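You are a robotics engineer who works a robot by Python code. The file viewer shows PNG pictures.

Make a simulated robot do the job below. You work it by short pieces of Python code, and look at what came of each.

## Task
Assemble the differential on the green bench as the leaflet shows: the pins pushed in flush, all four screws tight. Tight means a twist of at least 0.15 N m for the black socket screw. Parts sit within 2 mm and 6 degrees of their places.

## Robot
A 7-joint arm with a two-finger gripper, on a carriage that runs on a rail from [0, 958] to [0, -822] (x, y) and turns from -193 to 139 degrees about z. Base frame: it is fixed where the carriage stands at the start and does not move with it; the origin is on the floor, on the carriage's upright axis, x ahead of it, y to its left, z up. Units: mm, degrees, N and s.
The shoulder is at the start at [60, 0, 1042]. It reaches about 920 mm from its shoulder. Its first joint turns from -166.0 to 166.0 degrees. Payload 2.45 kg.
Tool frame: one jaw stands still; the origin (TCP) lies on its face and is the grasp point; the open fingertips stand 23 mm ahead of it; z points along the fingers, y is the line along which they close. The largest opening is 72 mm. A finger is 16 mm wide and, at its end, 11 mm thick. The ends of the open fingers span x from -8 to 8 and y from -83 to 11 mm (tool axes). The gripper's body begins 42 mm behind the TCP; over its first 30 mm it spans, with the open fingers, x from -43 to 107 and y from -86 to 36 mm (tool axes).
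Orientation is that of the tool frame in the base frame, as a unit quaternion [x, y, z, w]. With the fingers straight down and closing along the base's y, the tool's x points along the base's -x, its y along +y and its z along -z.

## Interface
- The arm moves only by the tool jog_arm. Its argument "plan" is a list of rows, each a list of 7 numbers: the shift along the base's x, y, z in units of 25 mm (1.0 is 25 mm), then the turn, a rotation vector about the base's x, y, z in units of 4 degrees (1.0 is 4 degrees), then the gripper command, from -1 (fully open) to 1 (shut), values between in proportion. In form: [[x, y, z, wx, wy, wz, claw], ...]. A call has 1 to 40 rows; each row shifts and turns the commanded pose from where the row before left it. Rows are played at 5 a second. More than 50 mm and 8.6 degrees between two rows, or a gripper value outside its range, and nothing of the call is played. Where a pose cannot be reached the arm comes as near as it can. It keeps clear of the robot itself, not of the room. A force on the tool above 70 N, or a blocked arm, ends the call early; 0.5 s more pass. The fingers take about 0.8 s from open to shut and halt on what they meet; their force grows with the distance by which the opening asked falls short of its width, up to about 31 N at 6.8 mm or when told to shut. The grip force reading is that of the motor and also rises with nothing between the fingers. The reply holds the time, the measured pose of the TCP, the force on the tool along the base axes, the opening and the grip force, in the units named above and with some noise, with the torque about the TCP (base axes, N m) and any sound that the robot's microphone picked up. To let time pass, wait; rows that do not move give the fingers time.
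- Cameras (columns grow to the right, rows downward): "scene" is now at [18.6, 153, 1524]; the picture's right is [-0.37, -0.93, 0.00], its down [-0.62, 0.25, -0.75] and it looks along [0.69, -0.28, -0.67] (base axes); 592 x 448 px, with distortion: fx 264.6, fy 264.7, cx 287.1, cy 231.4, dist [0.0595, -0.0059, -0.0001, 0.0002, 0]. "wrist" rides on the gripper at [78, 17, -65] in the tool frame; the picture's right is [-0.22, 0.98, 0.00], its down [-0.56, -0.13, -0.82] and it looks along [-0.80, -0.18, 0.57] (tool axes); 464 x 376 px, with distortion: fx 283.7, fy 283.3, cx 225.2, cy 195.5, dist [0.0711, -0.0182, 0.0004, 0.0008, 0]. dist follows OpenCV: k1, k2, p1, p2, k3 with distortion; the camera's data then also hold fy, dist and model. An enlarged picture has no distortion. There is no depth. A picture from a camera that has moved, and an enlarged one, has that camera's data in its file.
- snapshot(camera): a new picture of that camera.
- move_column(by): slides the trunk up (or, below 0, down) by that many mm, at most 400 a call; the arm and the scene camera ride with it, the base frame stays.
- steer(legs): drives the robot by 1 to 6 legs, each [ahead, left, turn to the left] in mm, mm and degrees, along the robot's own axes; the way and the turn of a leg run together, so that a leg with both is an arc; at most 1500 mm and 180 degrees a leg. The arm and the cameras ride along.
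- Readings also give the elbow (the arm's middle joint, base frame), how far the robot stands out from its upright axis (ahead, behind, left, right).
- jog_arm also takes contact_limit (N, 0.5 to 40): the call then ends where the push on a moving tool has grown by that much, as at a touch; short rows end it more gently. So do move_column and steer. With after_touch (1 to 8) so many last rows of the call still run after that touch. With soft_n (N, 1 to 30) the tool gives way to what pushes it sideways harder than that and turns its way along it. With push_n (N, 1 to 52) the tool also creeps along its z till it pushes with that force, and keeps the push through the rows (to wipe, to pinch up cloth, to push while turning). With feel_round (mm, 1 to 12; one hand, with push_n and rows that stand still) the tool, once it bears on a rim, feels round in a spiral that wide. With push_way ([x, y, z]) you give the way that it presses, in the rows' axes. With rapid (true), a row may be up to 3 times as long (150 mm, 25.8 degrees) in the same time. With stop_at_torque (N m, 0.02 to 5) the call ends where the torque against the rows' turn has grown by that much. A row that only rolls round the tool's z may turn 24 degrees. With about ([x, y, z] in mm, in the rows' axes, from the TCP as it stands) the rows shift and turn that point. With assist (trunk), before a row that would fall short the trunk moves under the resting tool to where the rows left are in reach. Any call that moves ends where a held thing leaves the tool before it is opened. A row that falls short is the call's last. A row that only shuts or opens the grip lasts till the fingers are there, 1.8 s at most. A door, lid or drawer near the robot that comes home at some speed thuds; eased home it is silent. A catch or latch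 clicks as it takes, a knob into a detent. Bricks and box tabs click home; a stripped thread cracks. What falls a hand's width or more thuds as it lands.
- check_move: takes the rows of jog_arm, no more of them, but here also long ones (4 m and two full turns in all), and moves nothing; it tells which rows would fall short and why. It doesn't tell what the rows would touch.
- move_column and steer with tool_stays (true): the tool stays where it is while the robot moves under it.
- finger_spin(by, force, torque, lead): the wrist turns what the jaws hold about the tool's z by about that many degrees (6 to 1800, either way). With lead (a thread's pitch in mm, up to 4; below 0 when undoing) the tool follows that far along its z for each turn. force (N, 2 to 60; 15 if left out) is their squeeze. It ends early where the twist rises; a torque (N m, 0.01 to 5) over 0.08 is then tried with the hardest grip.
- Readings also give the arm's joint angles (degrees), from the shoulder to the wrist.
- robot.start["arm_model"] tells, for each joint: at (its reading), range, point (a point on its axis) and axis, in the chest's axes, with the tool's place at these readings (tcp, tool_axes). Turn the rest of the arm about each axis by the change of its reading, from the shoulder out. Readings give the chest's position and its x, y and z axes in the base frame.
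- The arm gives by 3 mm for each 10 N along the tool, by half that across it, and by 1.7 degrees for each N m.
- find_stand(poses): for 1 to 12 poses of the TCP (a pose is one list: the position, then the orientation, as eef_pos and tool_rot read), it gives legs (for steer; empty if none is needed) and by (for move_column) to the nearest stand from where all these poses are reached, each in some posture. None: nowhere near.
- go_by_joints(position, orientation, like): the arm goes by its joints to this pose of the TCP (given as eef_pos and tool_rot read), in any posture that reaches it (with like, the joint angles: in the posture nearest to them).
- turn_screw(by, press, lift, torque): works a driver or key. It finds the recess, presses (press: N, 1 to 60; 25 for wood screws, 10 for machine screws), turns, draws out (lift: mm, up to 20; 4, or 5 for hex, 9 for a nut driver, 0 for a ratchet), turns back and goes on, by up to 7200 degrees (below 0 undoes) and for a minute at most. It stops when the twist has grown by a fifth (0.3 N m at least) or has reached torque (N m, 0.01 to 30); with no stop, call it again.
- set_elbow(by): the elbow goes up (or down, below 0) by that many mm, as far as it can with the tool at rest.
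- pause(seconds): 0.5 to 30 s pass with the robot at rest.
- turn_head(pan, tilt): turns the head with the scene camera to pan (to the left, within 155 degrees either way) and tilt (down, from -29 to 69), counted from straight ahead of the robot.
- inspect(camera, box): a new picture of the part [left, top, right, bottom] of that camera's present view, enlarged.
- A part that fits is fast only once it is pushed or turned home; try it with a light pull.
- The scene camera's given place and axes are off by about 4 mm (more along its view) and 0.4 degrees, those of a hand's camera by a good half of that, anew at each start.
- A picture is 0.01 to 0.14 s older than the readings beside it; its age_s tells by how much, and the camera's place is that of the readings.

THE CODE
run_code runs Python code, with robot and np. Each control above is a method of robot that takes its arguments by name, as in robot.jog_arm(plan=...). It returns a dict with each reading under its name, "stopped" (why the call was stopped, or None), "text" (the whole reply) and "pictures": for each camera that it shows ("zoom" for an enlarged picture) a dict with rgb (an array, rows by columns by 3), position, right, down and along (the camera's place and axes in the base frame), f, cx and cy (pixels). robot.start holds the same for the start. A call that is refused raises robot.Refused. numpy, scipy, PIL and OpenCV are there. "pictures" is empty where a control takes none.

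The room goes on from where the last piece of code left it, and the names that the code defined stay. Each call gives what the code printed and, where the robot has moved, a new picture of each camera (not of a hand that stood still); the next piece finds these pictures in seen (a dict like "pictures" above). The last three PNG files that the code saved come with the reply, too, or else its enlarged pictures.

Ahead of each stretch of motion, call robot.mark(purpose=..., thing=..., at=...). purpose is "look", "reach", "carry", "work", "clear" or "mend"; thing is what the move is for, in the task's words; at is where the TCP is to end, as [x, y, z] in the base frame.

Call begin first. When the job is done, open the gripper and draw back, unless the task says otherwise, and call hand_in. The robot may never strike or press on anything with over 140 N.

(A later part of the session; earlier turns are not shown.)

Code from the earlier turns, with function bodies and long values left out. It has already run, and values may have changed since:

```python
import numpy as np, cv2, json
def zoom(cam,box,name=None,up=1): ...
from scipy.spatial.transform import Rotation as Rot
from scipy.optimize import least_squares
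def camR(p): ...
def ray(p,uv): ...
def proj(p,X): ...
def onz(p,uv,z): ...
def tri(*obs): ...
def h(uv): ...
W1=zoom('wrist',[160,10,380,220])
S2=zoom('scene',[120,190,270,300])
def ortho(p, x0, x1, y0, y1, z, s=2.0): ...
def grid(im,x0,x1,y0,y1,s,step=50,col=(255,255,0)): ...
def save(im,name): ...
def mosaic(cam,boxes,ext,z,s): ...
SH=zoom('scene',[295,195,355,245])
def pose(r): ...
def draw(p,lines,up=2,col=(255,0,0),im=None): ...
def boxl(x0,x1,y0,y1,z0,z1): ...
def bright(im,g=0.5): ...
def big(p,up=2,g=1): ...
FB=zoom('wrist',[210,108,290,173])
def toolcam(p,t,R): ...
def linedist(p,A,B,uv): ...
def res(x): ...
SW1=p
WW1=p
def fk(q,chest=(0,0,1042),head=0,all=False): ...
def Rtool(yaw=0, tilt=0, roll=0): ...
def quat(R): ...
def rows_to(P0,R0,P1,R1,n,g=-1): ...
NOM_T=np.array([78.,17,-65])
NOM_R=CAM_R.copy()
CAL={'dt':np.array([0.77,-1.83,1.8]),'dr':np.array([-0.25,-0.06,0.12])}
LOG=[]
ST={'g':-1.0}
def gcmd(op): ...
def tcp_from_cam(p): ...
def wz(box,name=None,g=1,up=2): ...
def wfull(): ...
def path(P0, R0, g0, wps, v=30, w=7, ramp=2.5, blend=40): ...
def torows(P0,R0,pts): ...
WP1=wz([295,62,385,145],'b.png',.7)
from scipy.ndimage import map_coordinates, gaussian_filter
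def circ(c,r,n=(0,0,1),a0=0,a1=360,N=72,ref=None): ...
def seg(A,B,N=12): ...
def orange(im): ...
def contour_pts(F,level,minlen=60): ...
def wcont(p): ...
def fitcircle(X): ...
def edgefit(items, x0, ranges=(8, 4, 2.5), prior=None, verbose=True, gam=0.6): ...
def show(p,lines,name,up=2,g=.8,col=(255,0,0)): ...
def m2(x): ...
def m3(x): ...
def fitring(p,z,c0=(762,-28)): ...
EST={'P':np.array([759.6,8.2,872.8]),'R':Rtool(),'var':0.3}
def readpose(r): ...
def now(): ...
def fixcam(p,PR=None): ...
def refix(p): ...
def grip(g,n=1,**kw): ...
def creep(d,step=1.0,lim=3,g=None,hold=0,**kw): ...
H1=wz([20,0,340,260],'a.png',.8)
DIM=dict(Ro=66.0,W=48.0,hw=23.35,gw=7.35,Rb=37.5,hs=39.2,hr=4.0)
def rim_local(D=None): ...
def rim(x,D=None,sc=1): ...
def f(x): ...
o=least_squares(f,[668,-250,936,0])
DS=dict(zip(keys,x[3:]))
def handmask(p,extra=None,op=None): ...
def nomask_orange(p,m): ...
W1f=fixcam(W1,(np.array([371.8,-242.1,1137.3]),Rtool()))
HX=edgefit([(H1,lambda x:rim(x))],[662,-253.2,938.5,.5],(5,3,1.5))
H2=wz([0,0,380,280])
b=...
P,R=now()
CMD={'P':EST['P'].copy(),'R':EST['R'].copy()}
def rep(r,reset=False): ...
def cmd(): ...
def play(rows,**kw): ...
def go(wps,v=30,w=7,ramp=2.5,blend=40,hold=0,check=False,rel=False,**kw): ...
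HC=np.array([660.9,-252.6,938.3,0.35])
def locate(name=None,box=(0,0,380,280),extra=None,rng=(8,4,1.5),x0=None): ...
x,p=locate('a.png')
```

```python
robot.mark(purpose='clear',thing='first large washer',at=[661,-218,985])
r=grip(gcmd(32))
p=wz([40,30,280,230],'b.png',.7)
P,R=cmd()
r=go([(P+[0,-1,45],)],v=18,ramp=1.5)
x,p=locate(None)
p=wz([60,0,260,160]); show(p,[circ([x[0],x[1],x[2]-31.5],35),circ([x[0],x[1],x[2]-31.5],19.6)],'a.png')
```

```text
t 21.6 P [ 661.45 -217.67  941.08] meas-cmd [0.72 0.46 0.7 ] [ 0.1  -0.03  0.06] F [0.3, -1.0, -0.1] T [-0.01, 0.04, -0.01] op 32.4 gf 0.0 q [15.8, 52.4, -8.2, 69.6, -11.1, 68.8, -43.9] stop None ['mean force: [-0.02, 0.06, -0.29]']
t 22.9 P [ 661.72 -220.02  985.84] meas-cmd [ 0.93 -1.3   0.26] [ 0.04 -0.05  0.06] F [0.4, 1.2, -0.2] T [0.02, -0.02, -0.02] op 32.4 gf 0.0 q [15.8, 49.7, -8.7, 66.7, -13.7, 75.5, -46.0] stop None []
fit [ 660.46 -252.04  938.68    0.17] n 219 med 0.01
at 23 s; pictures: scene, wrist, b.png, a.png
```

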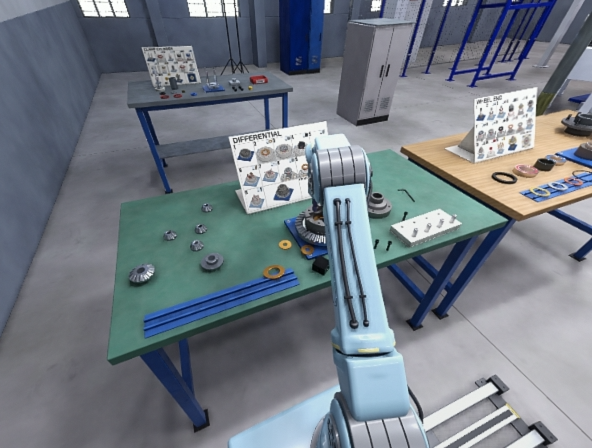

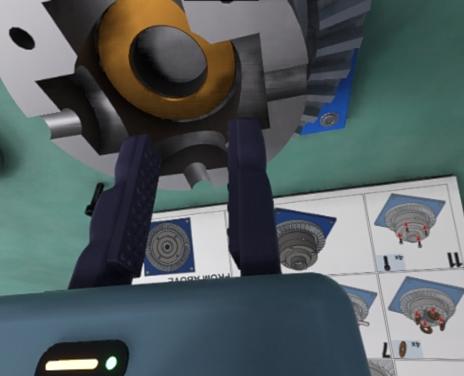

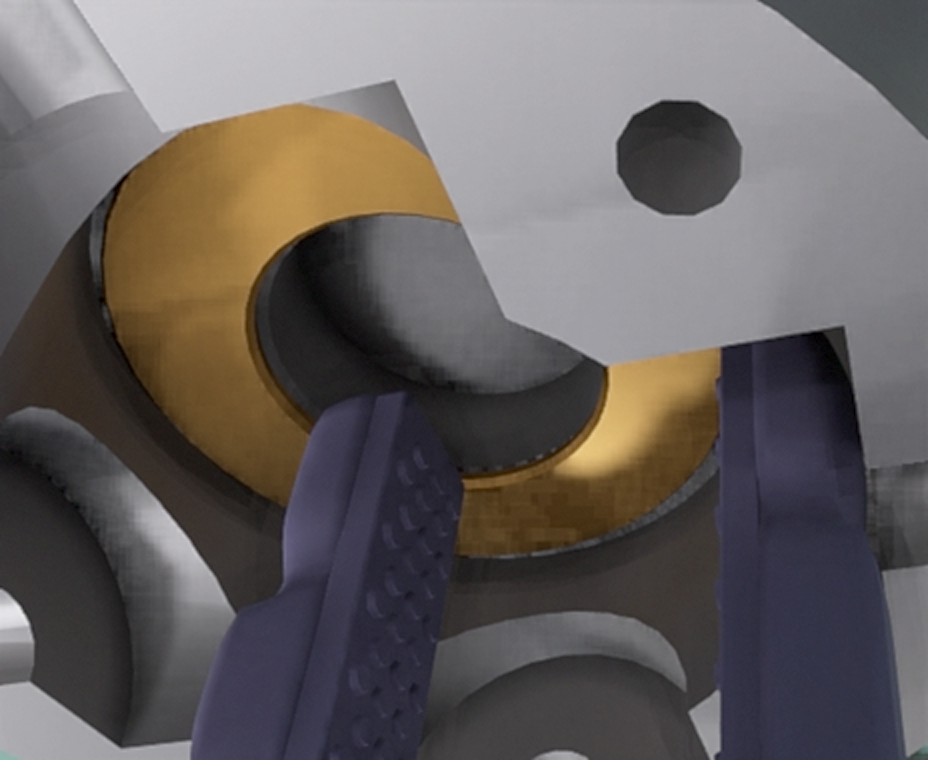

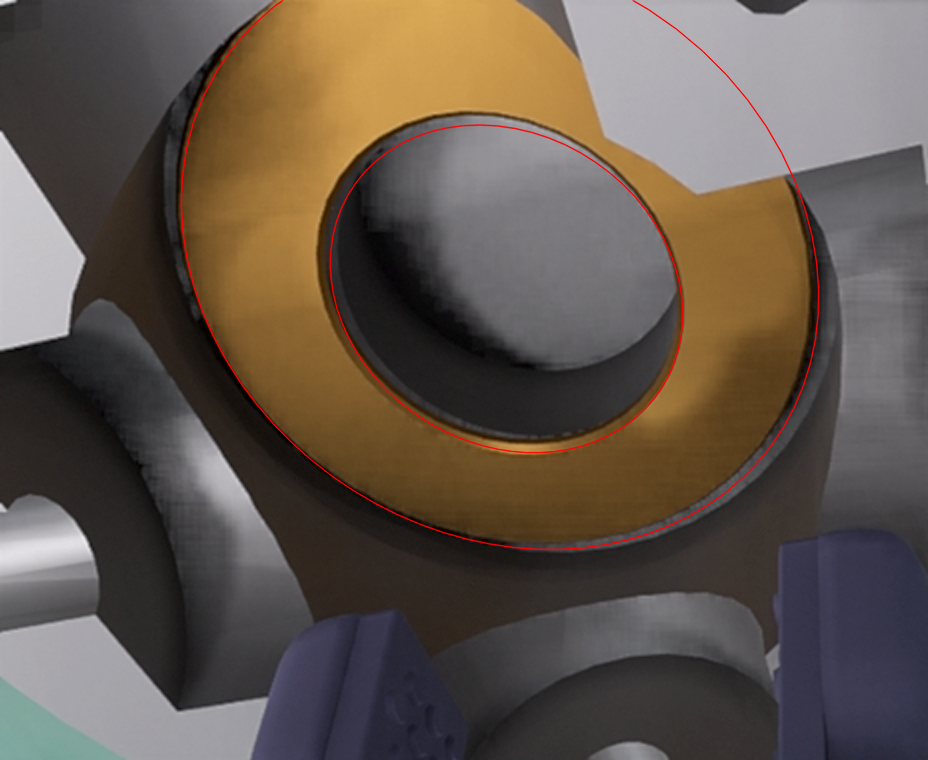

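```python
HC=np.array([660.8,-252.3,938.6,0.25])
SCAL=np.zeros(6)
def fixs(p,x=None):
    x=SCAL if x is None else x; q=dict(p); raw=p.get('raw',{k:p[k] for k in('position','right','down','along')}); q['raw']=raw
    C=Rot.from_rotvec(np.radians(x[3:])).as_matrix()@camR(raw)
    q['position']=np.array(raw['position'])+camR(raw).T@x[:3]; q['right'],q['down'],q['along']=C; return q
def sz(box,name=None,g=1,up=2):
    p=fixs(zoom('scene',box))
    if name: save(big(p,up,g),name)
    return p
# pinion seen by wrist (WP1) for a further known point
print(onz(WP1,h((503,560)),850+22),onz(refix(WW1),h((478,378)),852))
xs=edgefit([(SH,lambda x:rim([x[0],x[1],938,x[2]],sc=x[3]))],[668.8,-249.6,.4,1.01],(3,1.5))
Q=Rot.from_euler('z',xs[2],degrees=True).as_matrix();Q2=Rot.from_euler('z',HC[3],degrees=True).as_matrix()
loc=np.array([[66,0,0],[0,66,0],[-66,0,0],[0,-66,0.]])
uvH=proj(SH,xs[3]*loc@Q.T+[xs[0],xs[1],938]); XH=loc@Q2.T+HC[:3]
uvW=proj(SW1,[767.2,-23.7,852])
def f(x): return np.r_[(proj(fixs(SH,x),XH)-uvH).ravel()/1.0,(proj(fixs(SW1,x),[762,-27.7,852])-uvW)/1.5,x[:3]/4,x[3:]/.4]
o=least_squares(f,np.zeros(6));SCAL=o.x;print(o.x,o.fun)
G1=sz([120,255,165,292],'a.png',.7); G2=sz([190,245,232,278],'b.png',.7); B1=sz([302,248,340,282],'c.png',.45)
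```

```text
Traceback (most recent call last):
  File "code28", line 12, in <module>
    print(onz(WP1,h((503,560)),850+22),onz(refix(WW1),h((478,378)),852))
                                           ~~~~~^^^^^
  File "code20", line 25, in refix
    def refix(p): return fixcam(p,(p['P'],p['R']))
                                   ~^^^^^
KeyError: 'P'
at 23 s; pictures: none, as the robot has not moved
```

```python
print(onz(WP1,h((503,560)),850+22))
xs=edgefit([(SH,lambda x:rim([x[0],x[1],938,x[2]],sc=x[3]))],[668.8,-249.6,.4,1.01],(3,1.5))
Q=Rot.from_euler('z',xs[2],degrees=True).as_matrix();Q2=Rot.from_euler('z',HC[3],degrees=True).as_matrix()
loc=np.array([[66,0,0],[0,66,0],[-66,0,0],[0,-66,0.]])
uvH=proj(SH,xs[3]*loc@Q.T+[xs[0],xs[1],938]); XH=loc@Q2.T+HC[:3]
uvW=proj(SW1,[767.2,-23.7,852])
def f(x): return np.r_[(proj(fixs(SH,x),XH)-uvH).ravel()/1.0,(proj(fixs(SW1,x),[762,-27.7,852])-uvW)/1.5,x[:3]/4,x[3:]/.4]
o=least_squares(f,np.zeros(6));SCAL=o.x;print(o.x,o.fun)
print(onz(fixs(S2),h((834,290)),872))
G1=sz([120,255,165,292],'a.png',.7); G2=sz([190,245,232,278],'b.png',.7); B1=sz([302,248,340,282],'c.png',.45)
```

```text
[810.84  72.32 872.  ]
fit [ 668.83 -249.62    0.41    1.01] n 492 med 0.01
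[ 4.42  0.47 -1.13  0.14 -0.07 -0.31] [ 0.37  0.55  1.2   0.6  -0.04 -0.41 -0.69 -0.34 -0.67 -0.33  1.1   0.12 -0.28  0.35 -0.18 -0.79]
[812.98  74.64 872.  ]
at 23 s; pictures: a.png, b.png, c.png
```

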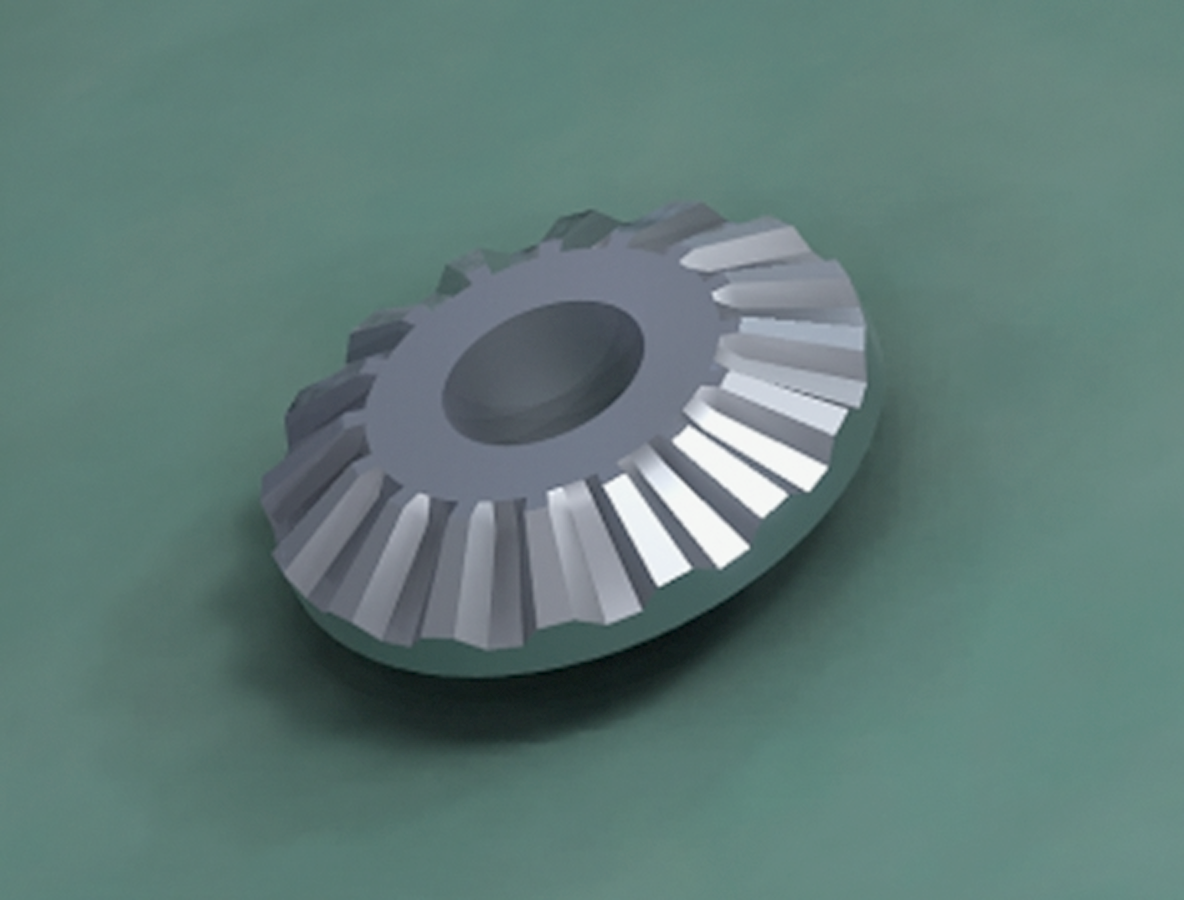

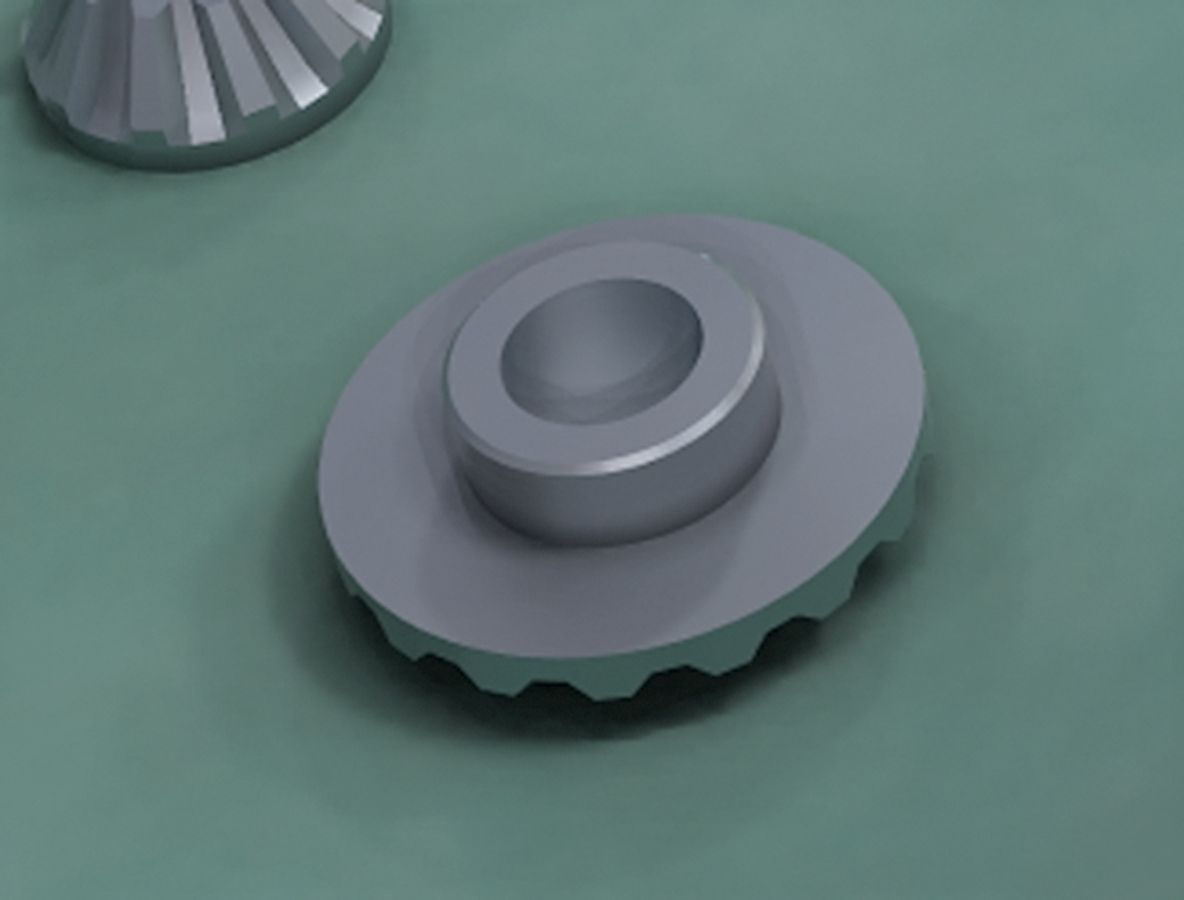

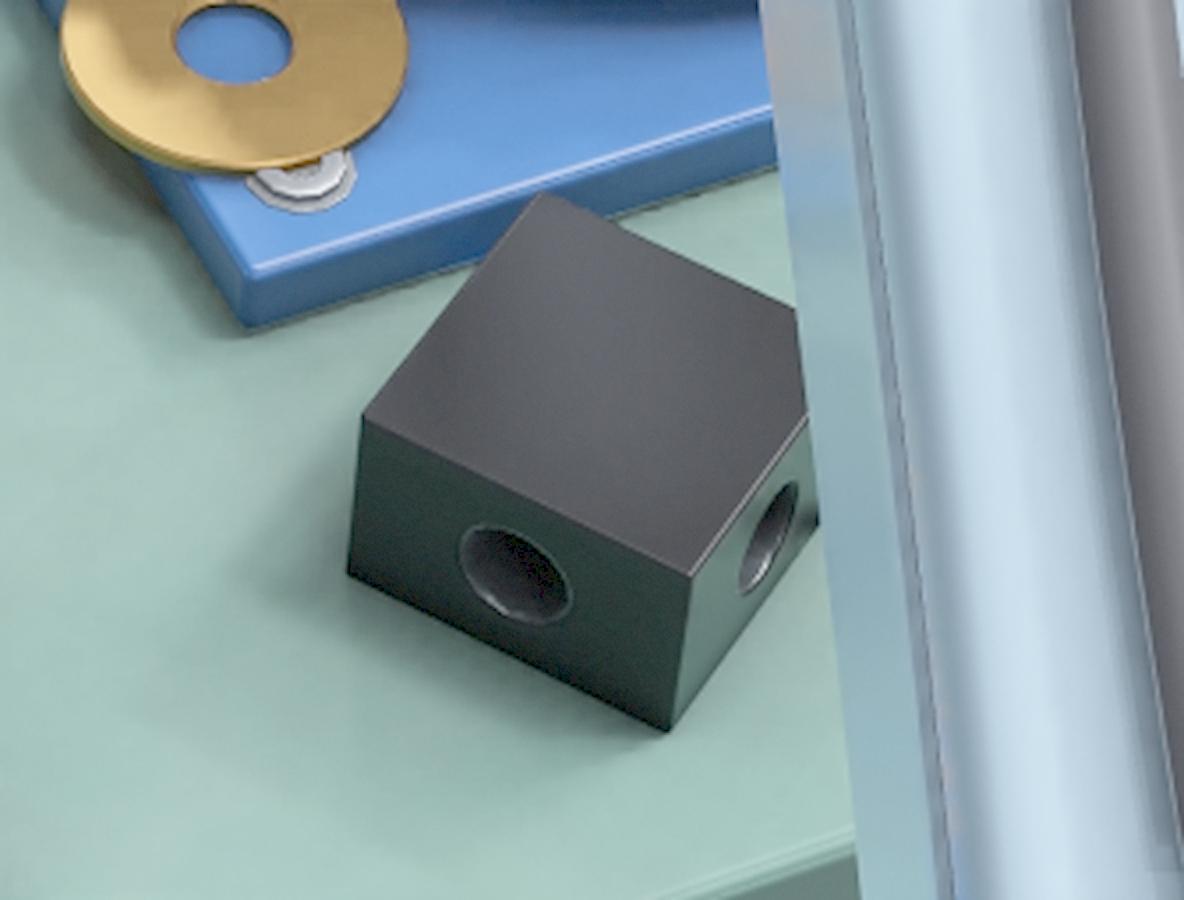

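```python
def cfit(p,pts,z): return fitcircle(onz(p,h(pts),z))
back=[(319,490),(370,343),(700,213),(850,258),(926,395),(880,505),(720,627),(560,658),(400,618)]
bore2=[(500,370),(560,290),(625,278),(690,298),(704,340),(660,404),(580,424),(520,408)]
hubbase=[(470,495),(520,535),(590,547),(680,525),(750,475),(781,410)]
print('back',cfit(G2,back,867))
for z in(880,884): print('bore',z,cfit(G2,bore2,z))
print('hubbase',cfit(G2,hubbase,867))
bore1=[(443,400),(480,335),(540,306),(595,300),(644,345),(600,415),(515,445),(465,432)]
base1=[(300,598),(350,650),(470,678),(600,655),(720,600),(830,505),(884,390)]
top1=[(365,410),(400,335),(500,270),(620,245),(700,272),(720,330),(690,405),(600,478),(480,500),(400,480)]
for z in(880,884): print('bore1',z,cfit(G1,bore1,z),cfit(G1,top1,z))
print('base1',cfit(G1,base1,866))
c=[(363,414),(541,192),(692,576)];b=[(347,573),(668,731)]
print(onz(B1,h(b),850)); 
for z in (878,882): print(onz(B1,h(c),z))
```

```text
back (array([656.53, 157.38,  36.06]), 0.31)
bore 880 (array([657.48, 157.18,  12.12]), 0.17)
bore 884 (array([653.49, 157.13,  12.04]), 0.17)
hubbase (array([657.18, 157.69,  19.26]), 0.08)
bore1 880 (array([688.77, 366.66,  12.05]), 0.22) (array([688.81, 366.58,  21.29]), 0.45)
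bore1 884 (array([684.59, 365.31,  11.97]), 0.22) (array([684.64, 365.23,  21.16]), 0.45)
base1 (array([687.19, 366.37,  36.17]), 0.17)
[[ 509.2  -136.96  850.  ]
 [ 472.19 -161.99  850.  ]]
[[ 510.38 -137.87  878.  ]
 [ 534.88 -174.72  878.  ]
 [ 472.75 -162.69  878.  ]]
[[ 507.32 -136.09  882.  ]
 [ 531.67 -172.71  882.  ]
 [ 469.93 -160.76  882.  ]]
at 23 s; pictures: none, as the robot has not moved
```

```python
FBt=toolcam(FB,NOM_T+CAL['dt'],NOM_R@Rot.from_rotvec(np.radians(CAL['dr'])).as_matrix())
for uv in [(480,108),(530,135),(580,215),(615,320),(640,450),(655,650),(652,740)]:
    v=ray(FBt,h(uv));print([ (FBt['position']+v*(x-FBt['position'][0])/v[0]).round(1) for x in(6,0,-6)])
wp=[((655,-150,1000),Rtool(10)),((649.5,300,960),Rtool(85)),((649.5,366,930),Rtool(90),gcmd(32.5))]
go(wp,check=True,v=35)
robot.mark(purpose='reach',thing='lower side gear',at=[649.5,366,890])
r=go(wp,v=35)
G3=wz([40,10,280,200],'a.png',.7)
```

```text
[array([ 6. ,  9. , 24.2]), array([ 0. ,  8.5, 31.5]), array([-6. ,  8. , 38.7])]
[array([ 6. , 10.6, 22.5]), array([ 0. , 10.2, 29.6]), array([-6. ,  9.9, 36.6])]
[array([ 6. , 12. , 18.3]), array([ 0. , 11.7, 25.1]), array([-6. , 11.4, 31.8])]
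[array([ 6. , 12.7, 13.4]), array([ 0. , 12.5, 19.7]), array([-6. , 12.3, 26. ])]
[array([ 6. , 13.1,  7.7]), array([ 0. , 12.9, 13.5]), array([-6. , 12.7, 19.4])]
[array([ 6. , 12.9, -0.2]), array([ 0. , 12.7,  5. ]), array([-6. , 12.5, 10.2])]
[array([ 6. , 12.6, -3.5]), array([ 0. , 12.3,  1.4]), array([-6. , 12.1,  6.3])]
20 every row is in reach
t 27.4 P [650.23 363.91 930.01] meas-cmd [ 0.91 -2.61  0.01] [-0.13 -0.15 -0.02] F [0.2, -0.2, -0.1] T [0.01, 0.04, 0.0] op 32.4 gf 0.1 q [-27.4, 62.8, 11.6, 49.2, -34.5, 81.4, -76.4] stop None []
at 27 s; pictures: scene, wrist, a.png
```

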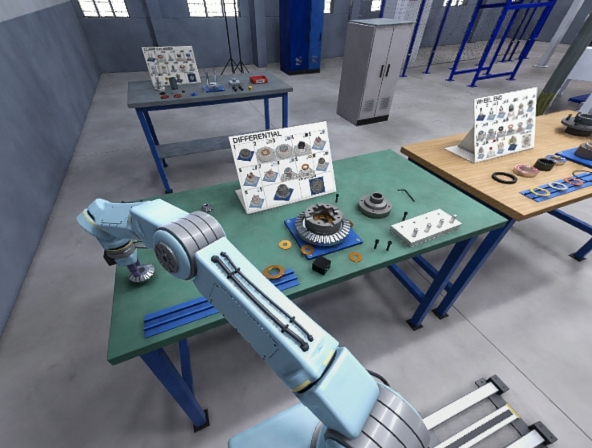

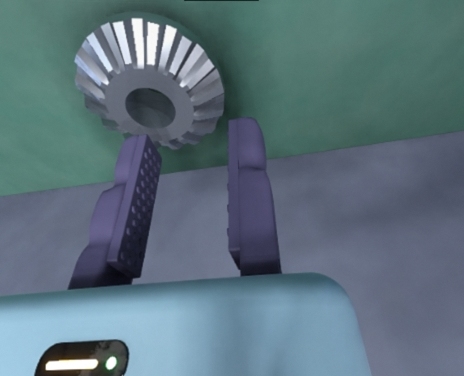

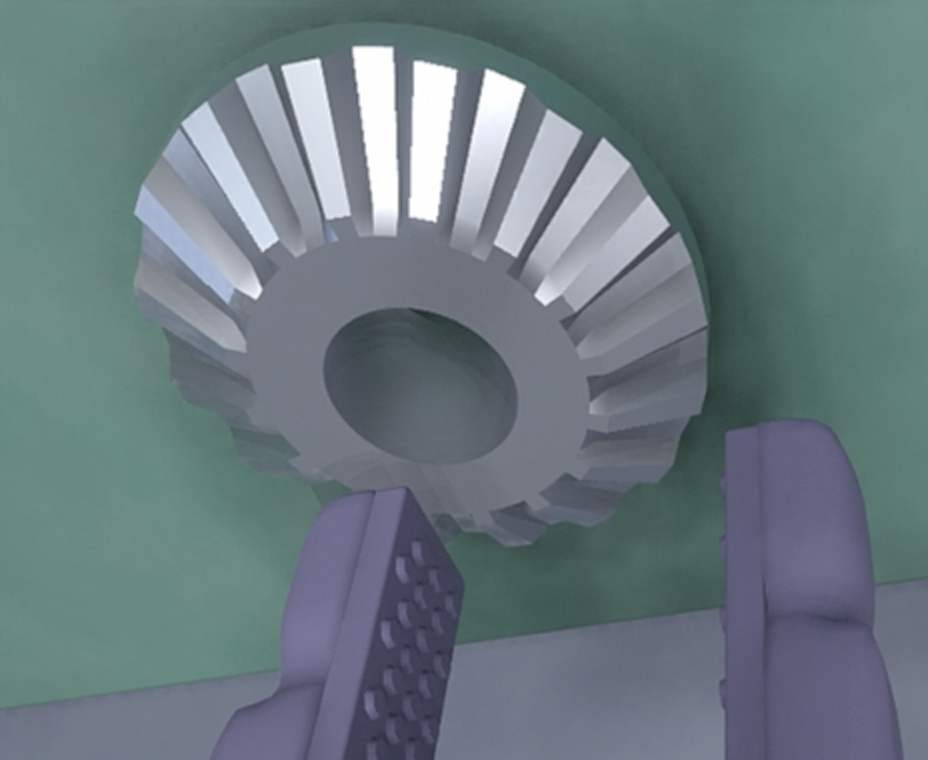

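```python
def gm(x): return [circ([x[0],x[1],x[2]],x[3],N=40),circ([x[0],x[1],x[2]-x[4]],36.0,a0=195,a1=300,N=40)]
c0=onz(G3,h((421,385)),881.5);print(c0)
x=edgefit([(G3,gm)],[c0[0],c0[1],881.5,12,16.5],(8,4,2),prior=lambda x:[(x[3]-12.0)*10])
show(G3,gm(x)+[circ(x[:3],21.2),circ([x[0],x[1],x[2]-x[4]+6.5],36)],'a.png',g=.7)
for z in (880,881.5,883): print(z,edgefit([(G3,lambda x:[circ([x[0],x[1],z],x[2],N=40)])],[*onz(G3,h((421,385)),z)[:2],12],(5,2),verbose=False))
```

```text
[689.06 362.62 881.5 ]
fit [691.29 366.27 877.57  12.01  24.12] n 56 med 0.03
880 [690.12 364.57  11.76]
881.5 [689.38 363.52  11.6 ]
883 [688.65 362.46  11.44]
at 27 s; pictures: a.png
```

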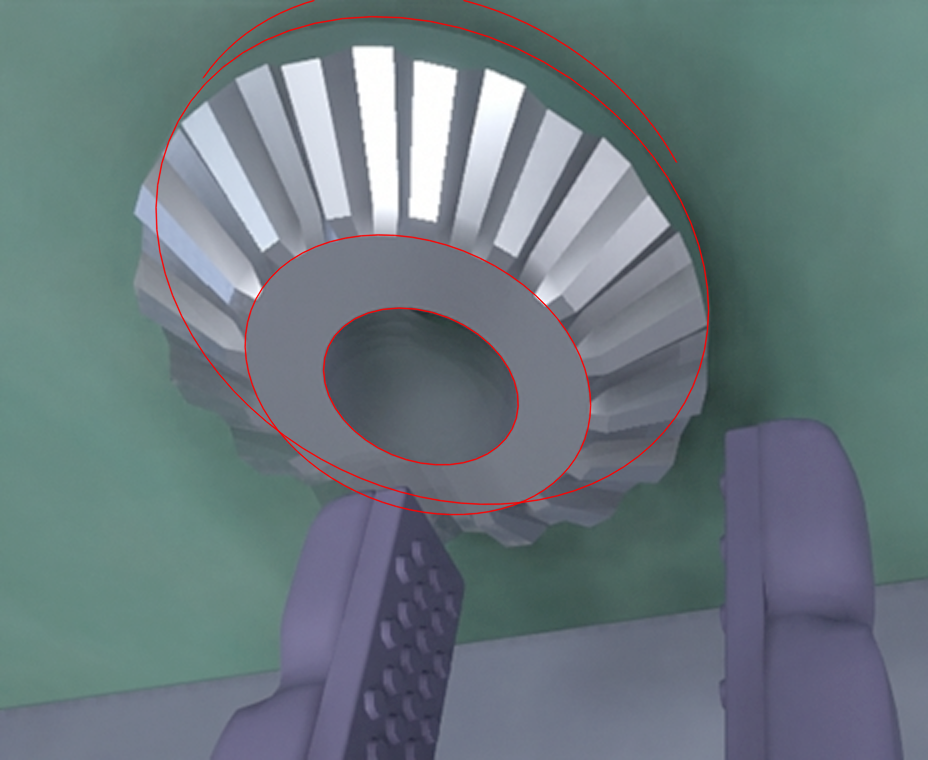

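```python
print([ (z,cfit(G3,[(200,95),(280,37),(370,21),(480,45),(600,120),(690,240)],z)) for z in (862,864,866)])
r=go([((652.6,365.3,908),Rtool(90))],v=12,ramp=1.5,rel=True)
G4=wz([70,60,280,230])
for z in (878,879.5,881): print(z,edgefit([(G4,lambda x:[circ([x[0],x[1],z],x[2],a0=150,a1=350,N=40)])],[690.3-(z-879.5)*.5,365-(z-879.5)*.8,11.8],(14,6,2),verbose=False))
show(G4,[circ([690.3,365,879.5],11.8)],'a.png',g=.7)
```

```text
[(862, (array([691.43, 365.88,  35.61]), 0.32)), (864, (array([690.57, 364.65,  35.07]), 0.32)), (866, (array([689.71, 363.42,  34.53]), 0.31))]
t 28.6 P [651.59 366.58 907.32] meas-cmd [-0.52 -0.52 -0.85] [-0.24 -0.27 -0.07] F [0.1, -1.0, -0.2] T [0.02, 0.04, 0.03] op 32.4 gf 0.1 q [-27.5, 64.8, 11.6, 48.9, -34.1, 79.3, -75.5] stop None []
878 [690.35 366.65  11.95]
879.5 [689.48 365.37  11.76]
881 [688.6  364.1   11.57]
at 29 s; pictures: scene, wrist, a.png
```

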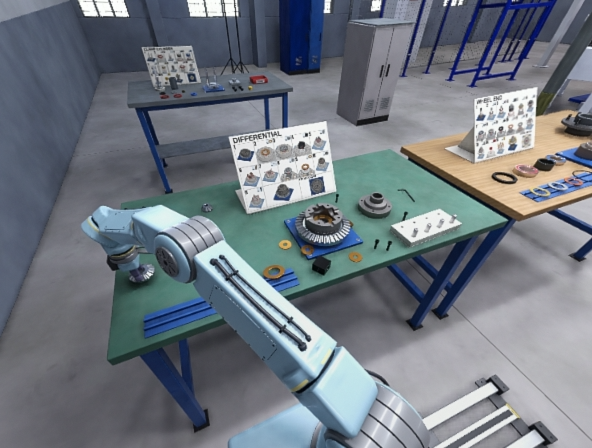

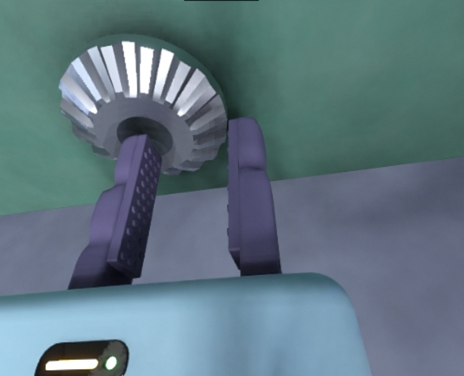

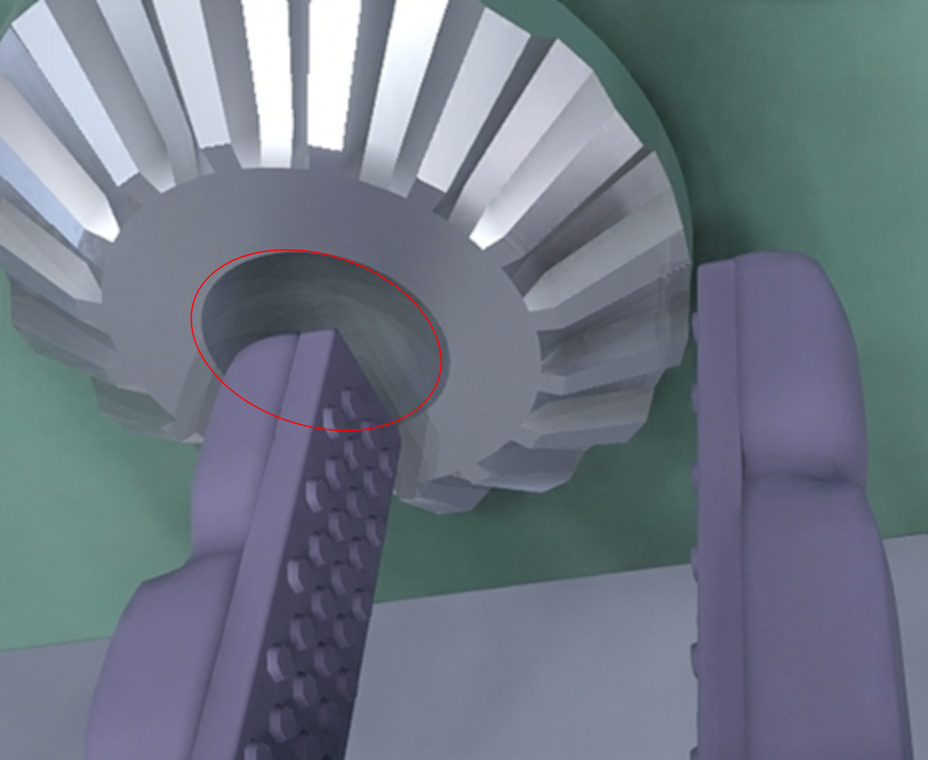

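```python
r=creep((0.8,-0.7,-21),3.5,5)
if not r['stopped']:
    r=play([[0,0,0,0,0,0,gcmd(o)] for o in (29,26,22,18,18)])
    robot.mark(purpose='carry',thing='lower side gear',at=[625,-252,941])
    P,R=cmd(); r=go([(P+[0,0,30],)],v=15,ramp=1.5)
G5=wz([40,40,280,230],'a.png',.7)
```

```text
t 30.3 P [652.71 365.68 886.69] meas-cmd [-0.03 -0.67 -0.22] [-0.27 -0.21 -0.05] F [0.7, 0.7, -0.4] T [-0.03, -0.01, 0.0] op 32.4 gf 0.1 q [-27.3, 66.4, 11.7, 49.1, -33.6, 77.2, -74.6] stop None []
t 31.7 P [652.44 365.59 887.08] meas-cmd [-0.36 -0.66  0.31] [-0.15 -0.07 -0.04] F [0.5, 1.2, 0.0] T [0.01, 0.04, 0.02] op 26.3 gf 30.5 q [-27.3, 66.4, 11.7, 49.1, -33.6, 77.2, -74.7] stop None ['mean force: [0.29, -0.27, 0.15]']
t 32.9 P [653.02 365.76 916.25] meas-cmd [ 0.44 -0.32 -0.79] [ 0.08  0.17 -0.04] F [0.5, 0.3, -3.8] T [-0.01, 0.13, 0.0] op 26.3 gf 29.9 q [-27.4, 64.6, 11.6, 47.9, -34.2, 81.0, -76.5] stop None []
at 33 s; pictures: scene, wrist, a.png
```

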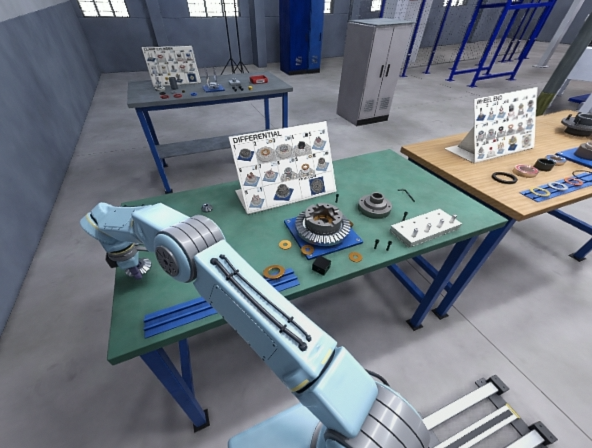

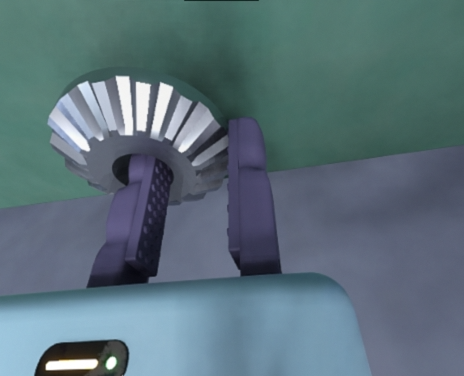

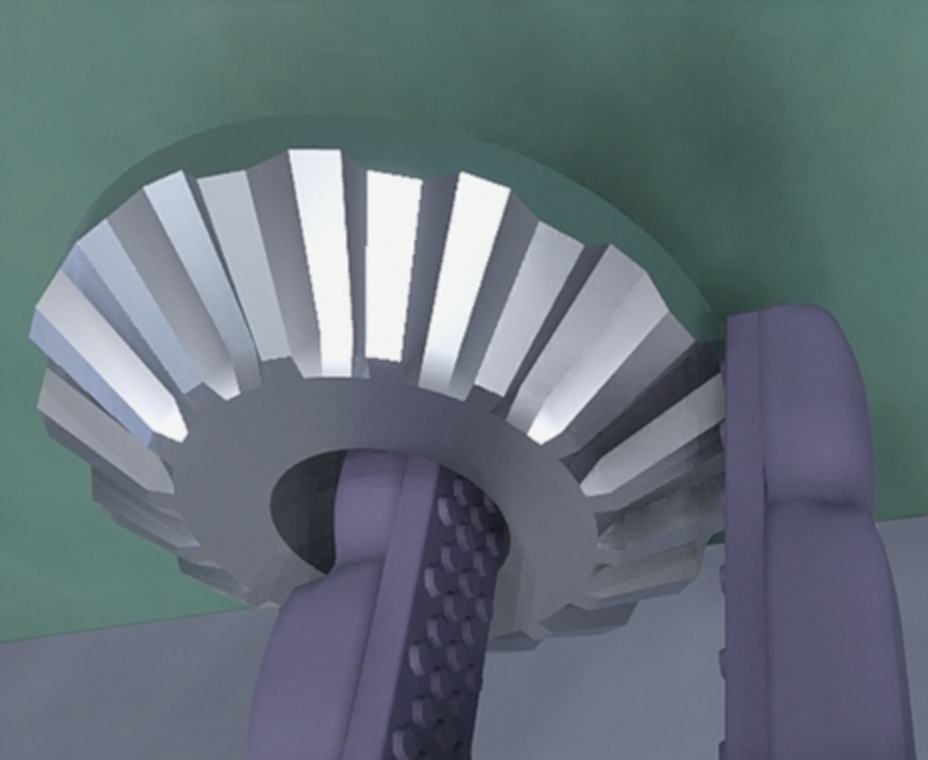

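```python
def intool(p):
    q=toolcam(p,NOM_T+CAL['dt'],NOM_R@Rot.from_rotvec(np.radians(CAL['dr'])).as_matrix()); q['P']=np.zeros(3);q['R']=np.eye(3); return q
def circdist(p,uv,c,n,r):
    v=np.atleast_2d(ray(p,uv)); n=np.array(n,float);n/=np.linalg.norm(n); o=p['position']
    X=o+v*(((c-o)@n)/(v@n))[:,None]; return np.linalg.norm(X-c,axis=1)-r
T5=intool(G5)
bore=[(271,505),(290,467),(345,449),(410,453),(470,478),(510,545),(300,556)]
base=[(85,225),(130,168),(215,125),(320,113),(420,124),(520,155),(620,215),(700,295)]
top=[(172,480),(200,410),(290,380),(390,376),(500,420),(560,470),(597,530),(590,580)]
def f(x):
    n=np.array([x[3],x[4],1.]);n/=np.linalg.norm(n); c=x[:3]
    return np.r_[circdist(T5,h(bore),c,n,11.85),circdist(T5,h(base),c+16.2*n,n,35.7),circdist(T5,h(top),c,n,20.9)*.3]
o=least_squares(f,[0,-35.5,7,0,0]);print(o.x,np.degrees(o.x[3:]),o.fun)
wp=[((650,300,985),Rtool(90)),((625.5,-200,1003),),((625.5,-252.3,985),)]
r=go(wp,v=30)
x,p=locate('a.png',extra=[np.vstack([circ(o.x[:3]+[0,0,dz],37) for dz in(8,17)]+[circ(o.x[:3]+[0,0,dz],22) for dz in(-1,30)])@now()[1].T+now()[0]])
```

```text
[ -1.26 -36.6    9.86  -0.01   0.  ] [-0.38  0.09] [ 0.02  0.06 -0.11  0.07  0.26  0.19  0.06 -0.14  0.18  0.25 -0.02 -0.14 -0.11 -0.26  0.06  0.06  0.16 -0.05  0.14 -0.09 -0.18  0.05  0.16]
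t 38.2 P [ 625.91 -252.89  985.15] meas-cmd [ 0.51 -0.74  0.19] [ 0.16  0.12 -0.08] F [0.0, -0.7, -3.6] T [0.01, 0.12, 0.0] op 26.3 gf 30.3 q [30.4, 46.9, 11.6, 73.2, -29.4, 71.8, -127.5] stop None []
fit [ 659.84 -250.99  939.21    0.2 ] n 135 med 0.08
at 38 s; pictures: scene, wrist, a.png
```

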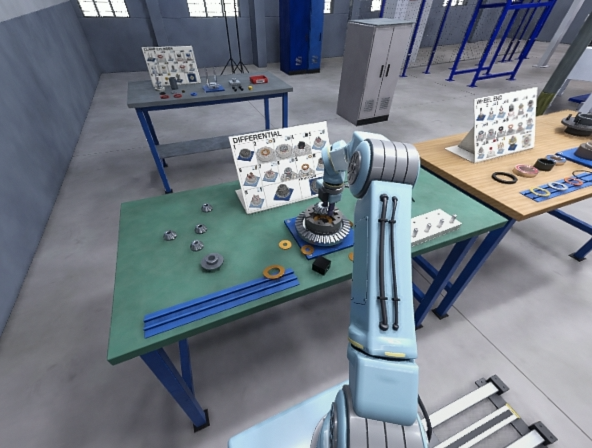

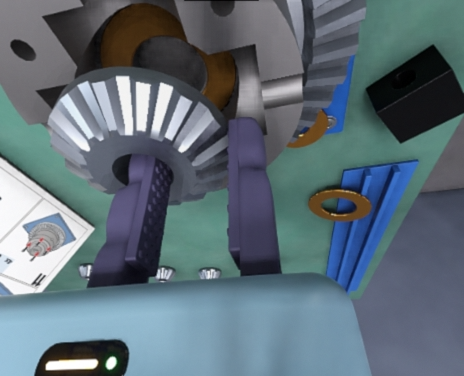

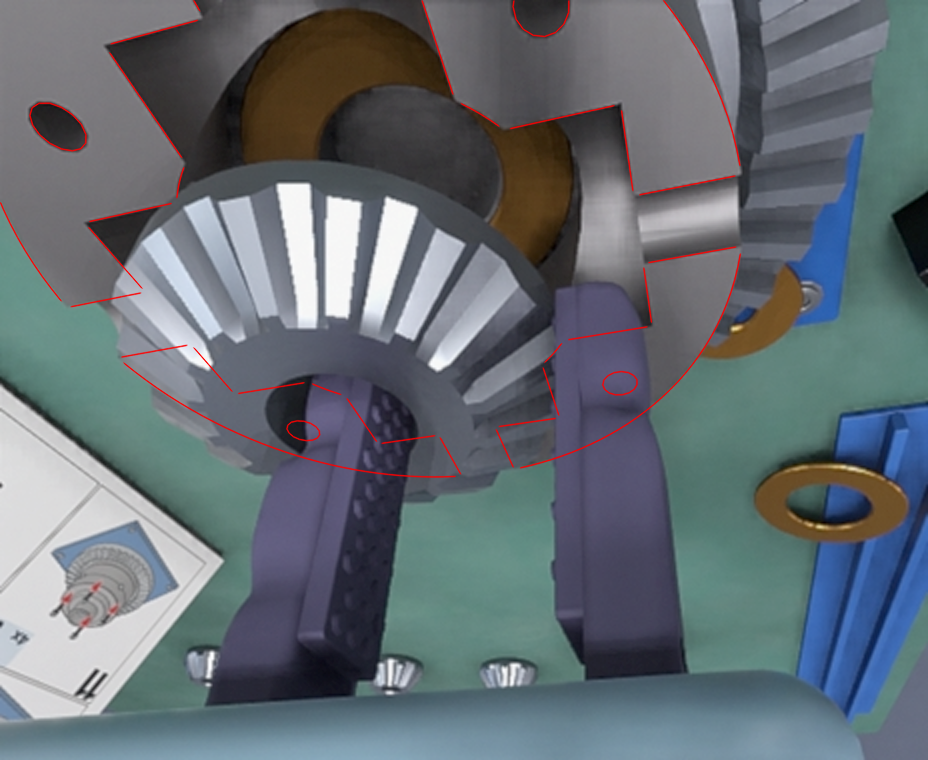

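```python
GT=o.x[:3].copy()
P,R=now()
r=go([(P+[-1.65,0.6,-6],),(P+[-1.65,0.6,-18],)],v=8,ramp=1.5,rel=True,blend=3)
ex=lambda:[np.vstack([circ(GT+[0,0,dz],37) for dz in(8,17)]+[circ(GT+[0,0,dz],22) for dz in(-1,30)])@now()[1].T+now()[0]]
x,p=locate('a.png',extra=ex()); P,R=now(); print('gear-housing',P+R@GT-x[:3])
```

```text
t 39.3 P [ 623.89 -254.16  966.49] meas-cmd [-0.05 -2.94 -0.67] [ 0.12  0.17 -0.06] F [-0.6, -0.9, -3.0] T [-0.01, 0.11, 0.02] op 26.3 gf 30.2 q [30.6, 47.9, 11.6, 74.8, -28.9, 68.7, -126.3] stop None []
fit [ 660.15 -251.44  939.2     0.19] n 214 med 0.22
gear-housing [ 0.31 -1.49 17.31]
at 39 s; pictures: scene, wrist, a.png
```

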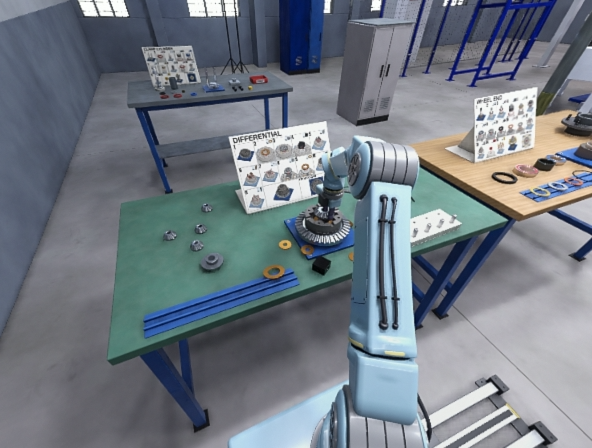

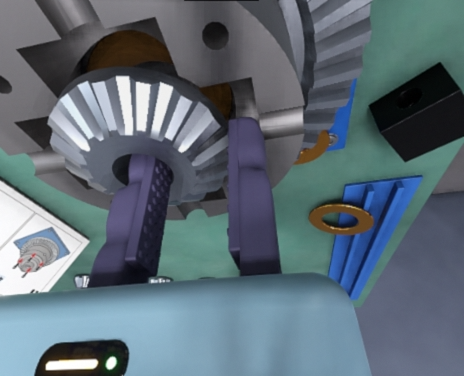

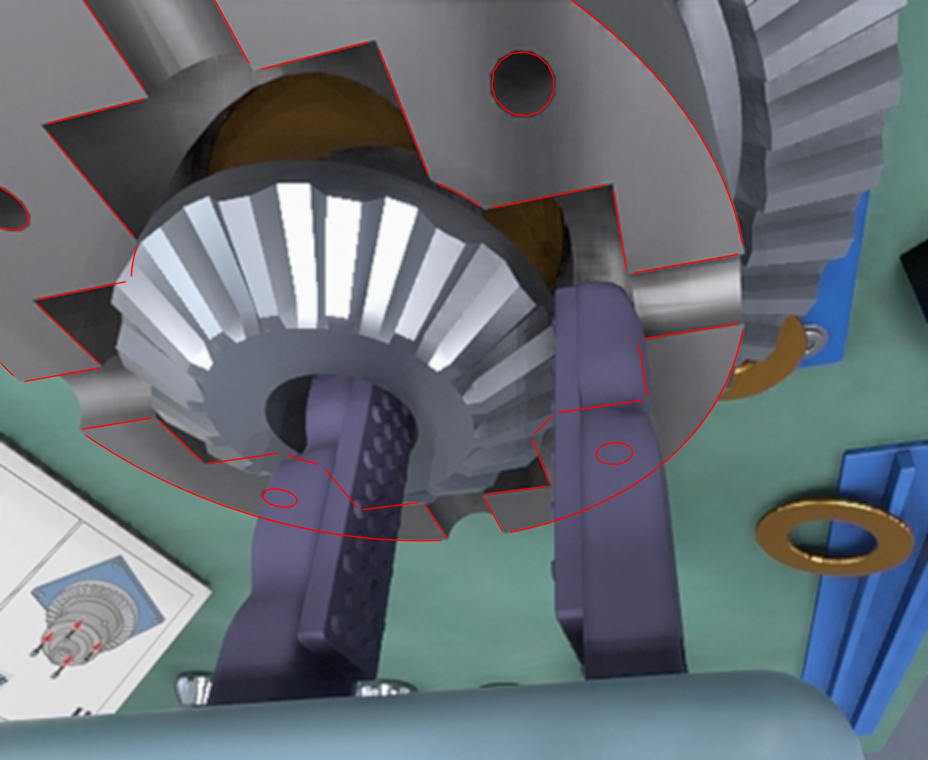

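```python
rows=[[0.6/25,1.6/25,0,0,0,0,ST['g']]]+[[0,0,-2/25,0,0,0,ST['g']]]*6
r=play(rows,contact_limit=6)
x,p=locate('a.png',extra=ex()); P,R=now(); print('gear-housing',P+R@GT-x[:3])
```

```text
t 41.2 P [ 624.75 -251.31  954.85] meas-cmd [ 0.29 -0.82 -0.1 ] [ 0.12  0.15 -0.04] F [-0.5, 0.1, -4.0] T [0.04, 0.12, -0.01] op 26.3 gf 29.7 q [30.4, 48.5, 11.6, 75.6, -28.6, 67.1, -125.3] stop None []
fit [ 660.66 -251.62  938.19    0.21] n 236 med 0.22
gear-housing [0.67 1.55 6.68]
at 41 s; pictures: scene, wrist, a.png
```

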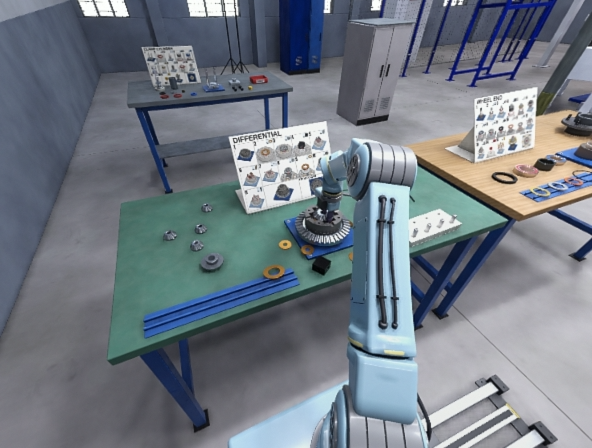

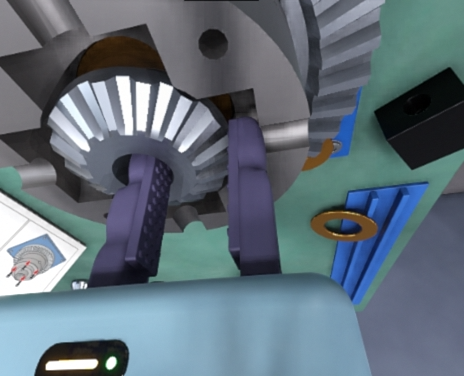

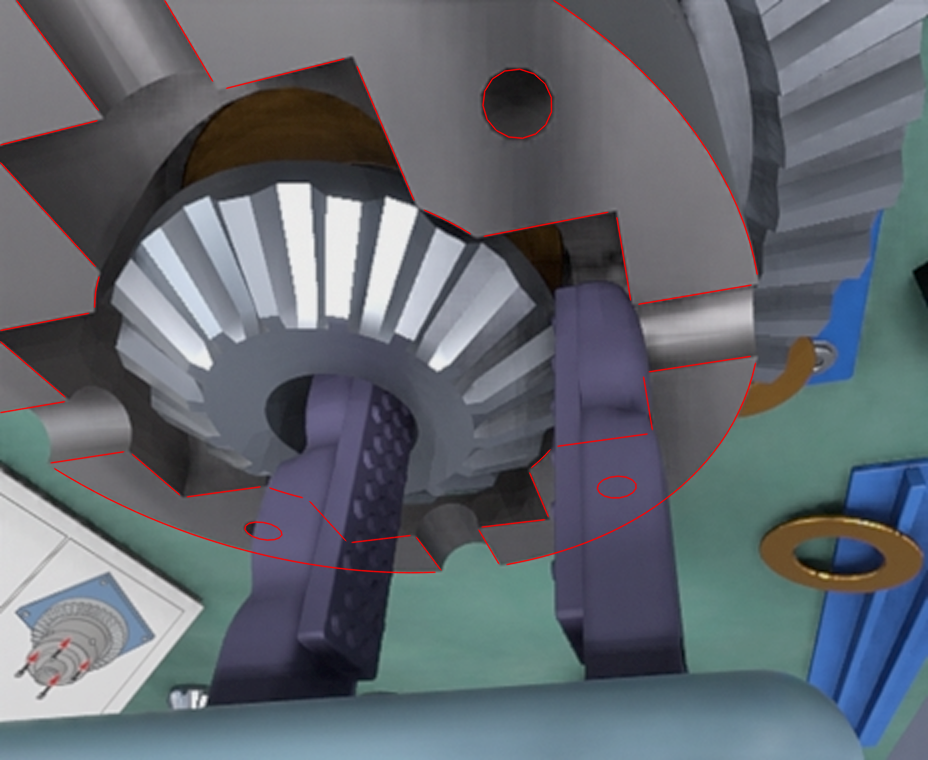

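```python
rows=[[0.2/25,-0.9/25,-1/25,0,0,0,ST['g']]]+[[0,0,-1.5/25,0,0,0,ST['g']]]*9
r=play(rows,contact_limit=7)
x,p=locate('a.png',extra=ex()); P,R=now(); print('gear-housing',P+R@GT-x[:3])
```

```text
t 43.4 P [ 624.98 -251.38  941.98] meas-cmd [0.27 0.37 1.95] [ 0.1  -0.09 -0.2 ] F [-1.3, 0.2, -1.1] T [0.01, 0.06, 0.06] op 26.3 gf 30.0 q [30.4, 49.5, 11.6, 76.1, -28.2, 65.1, -124.3] stop None []
fit [ 660.31 -251.49  938.47    0.08] n 197 med 0.23
gear-housing [ 1.29  1.25 -6.33]
at 43 s; pictures: scene, wrist, a.png
```

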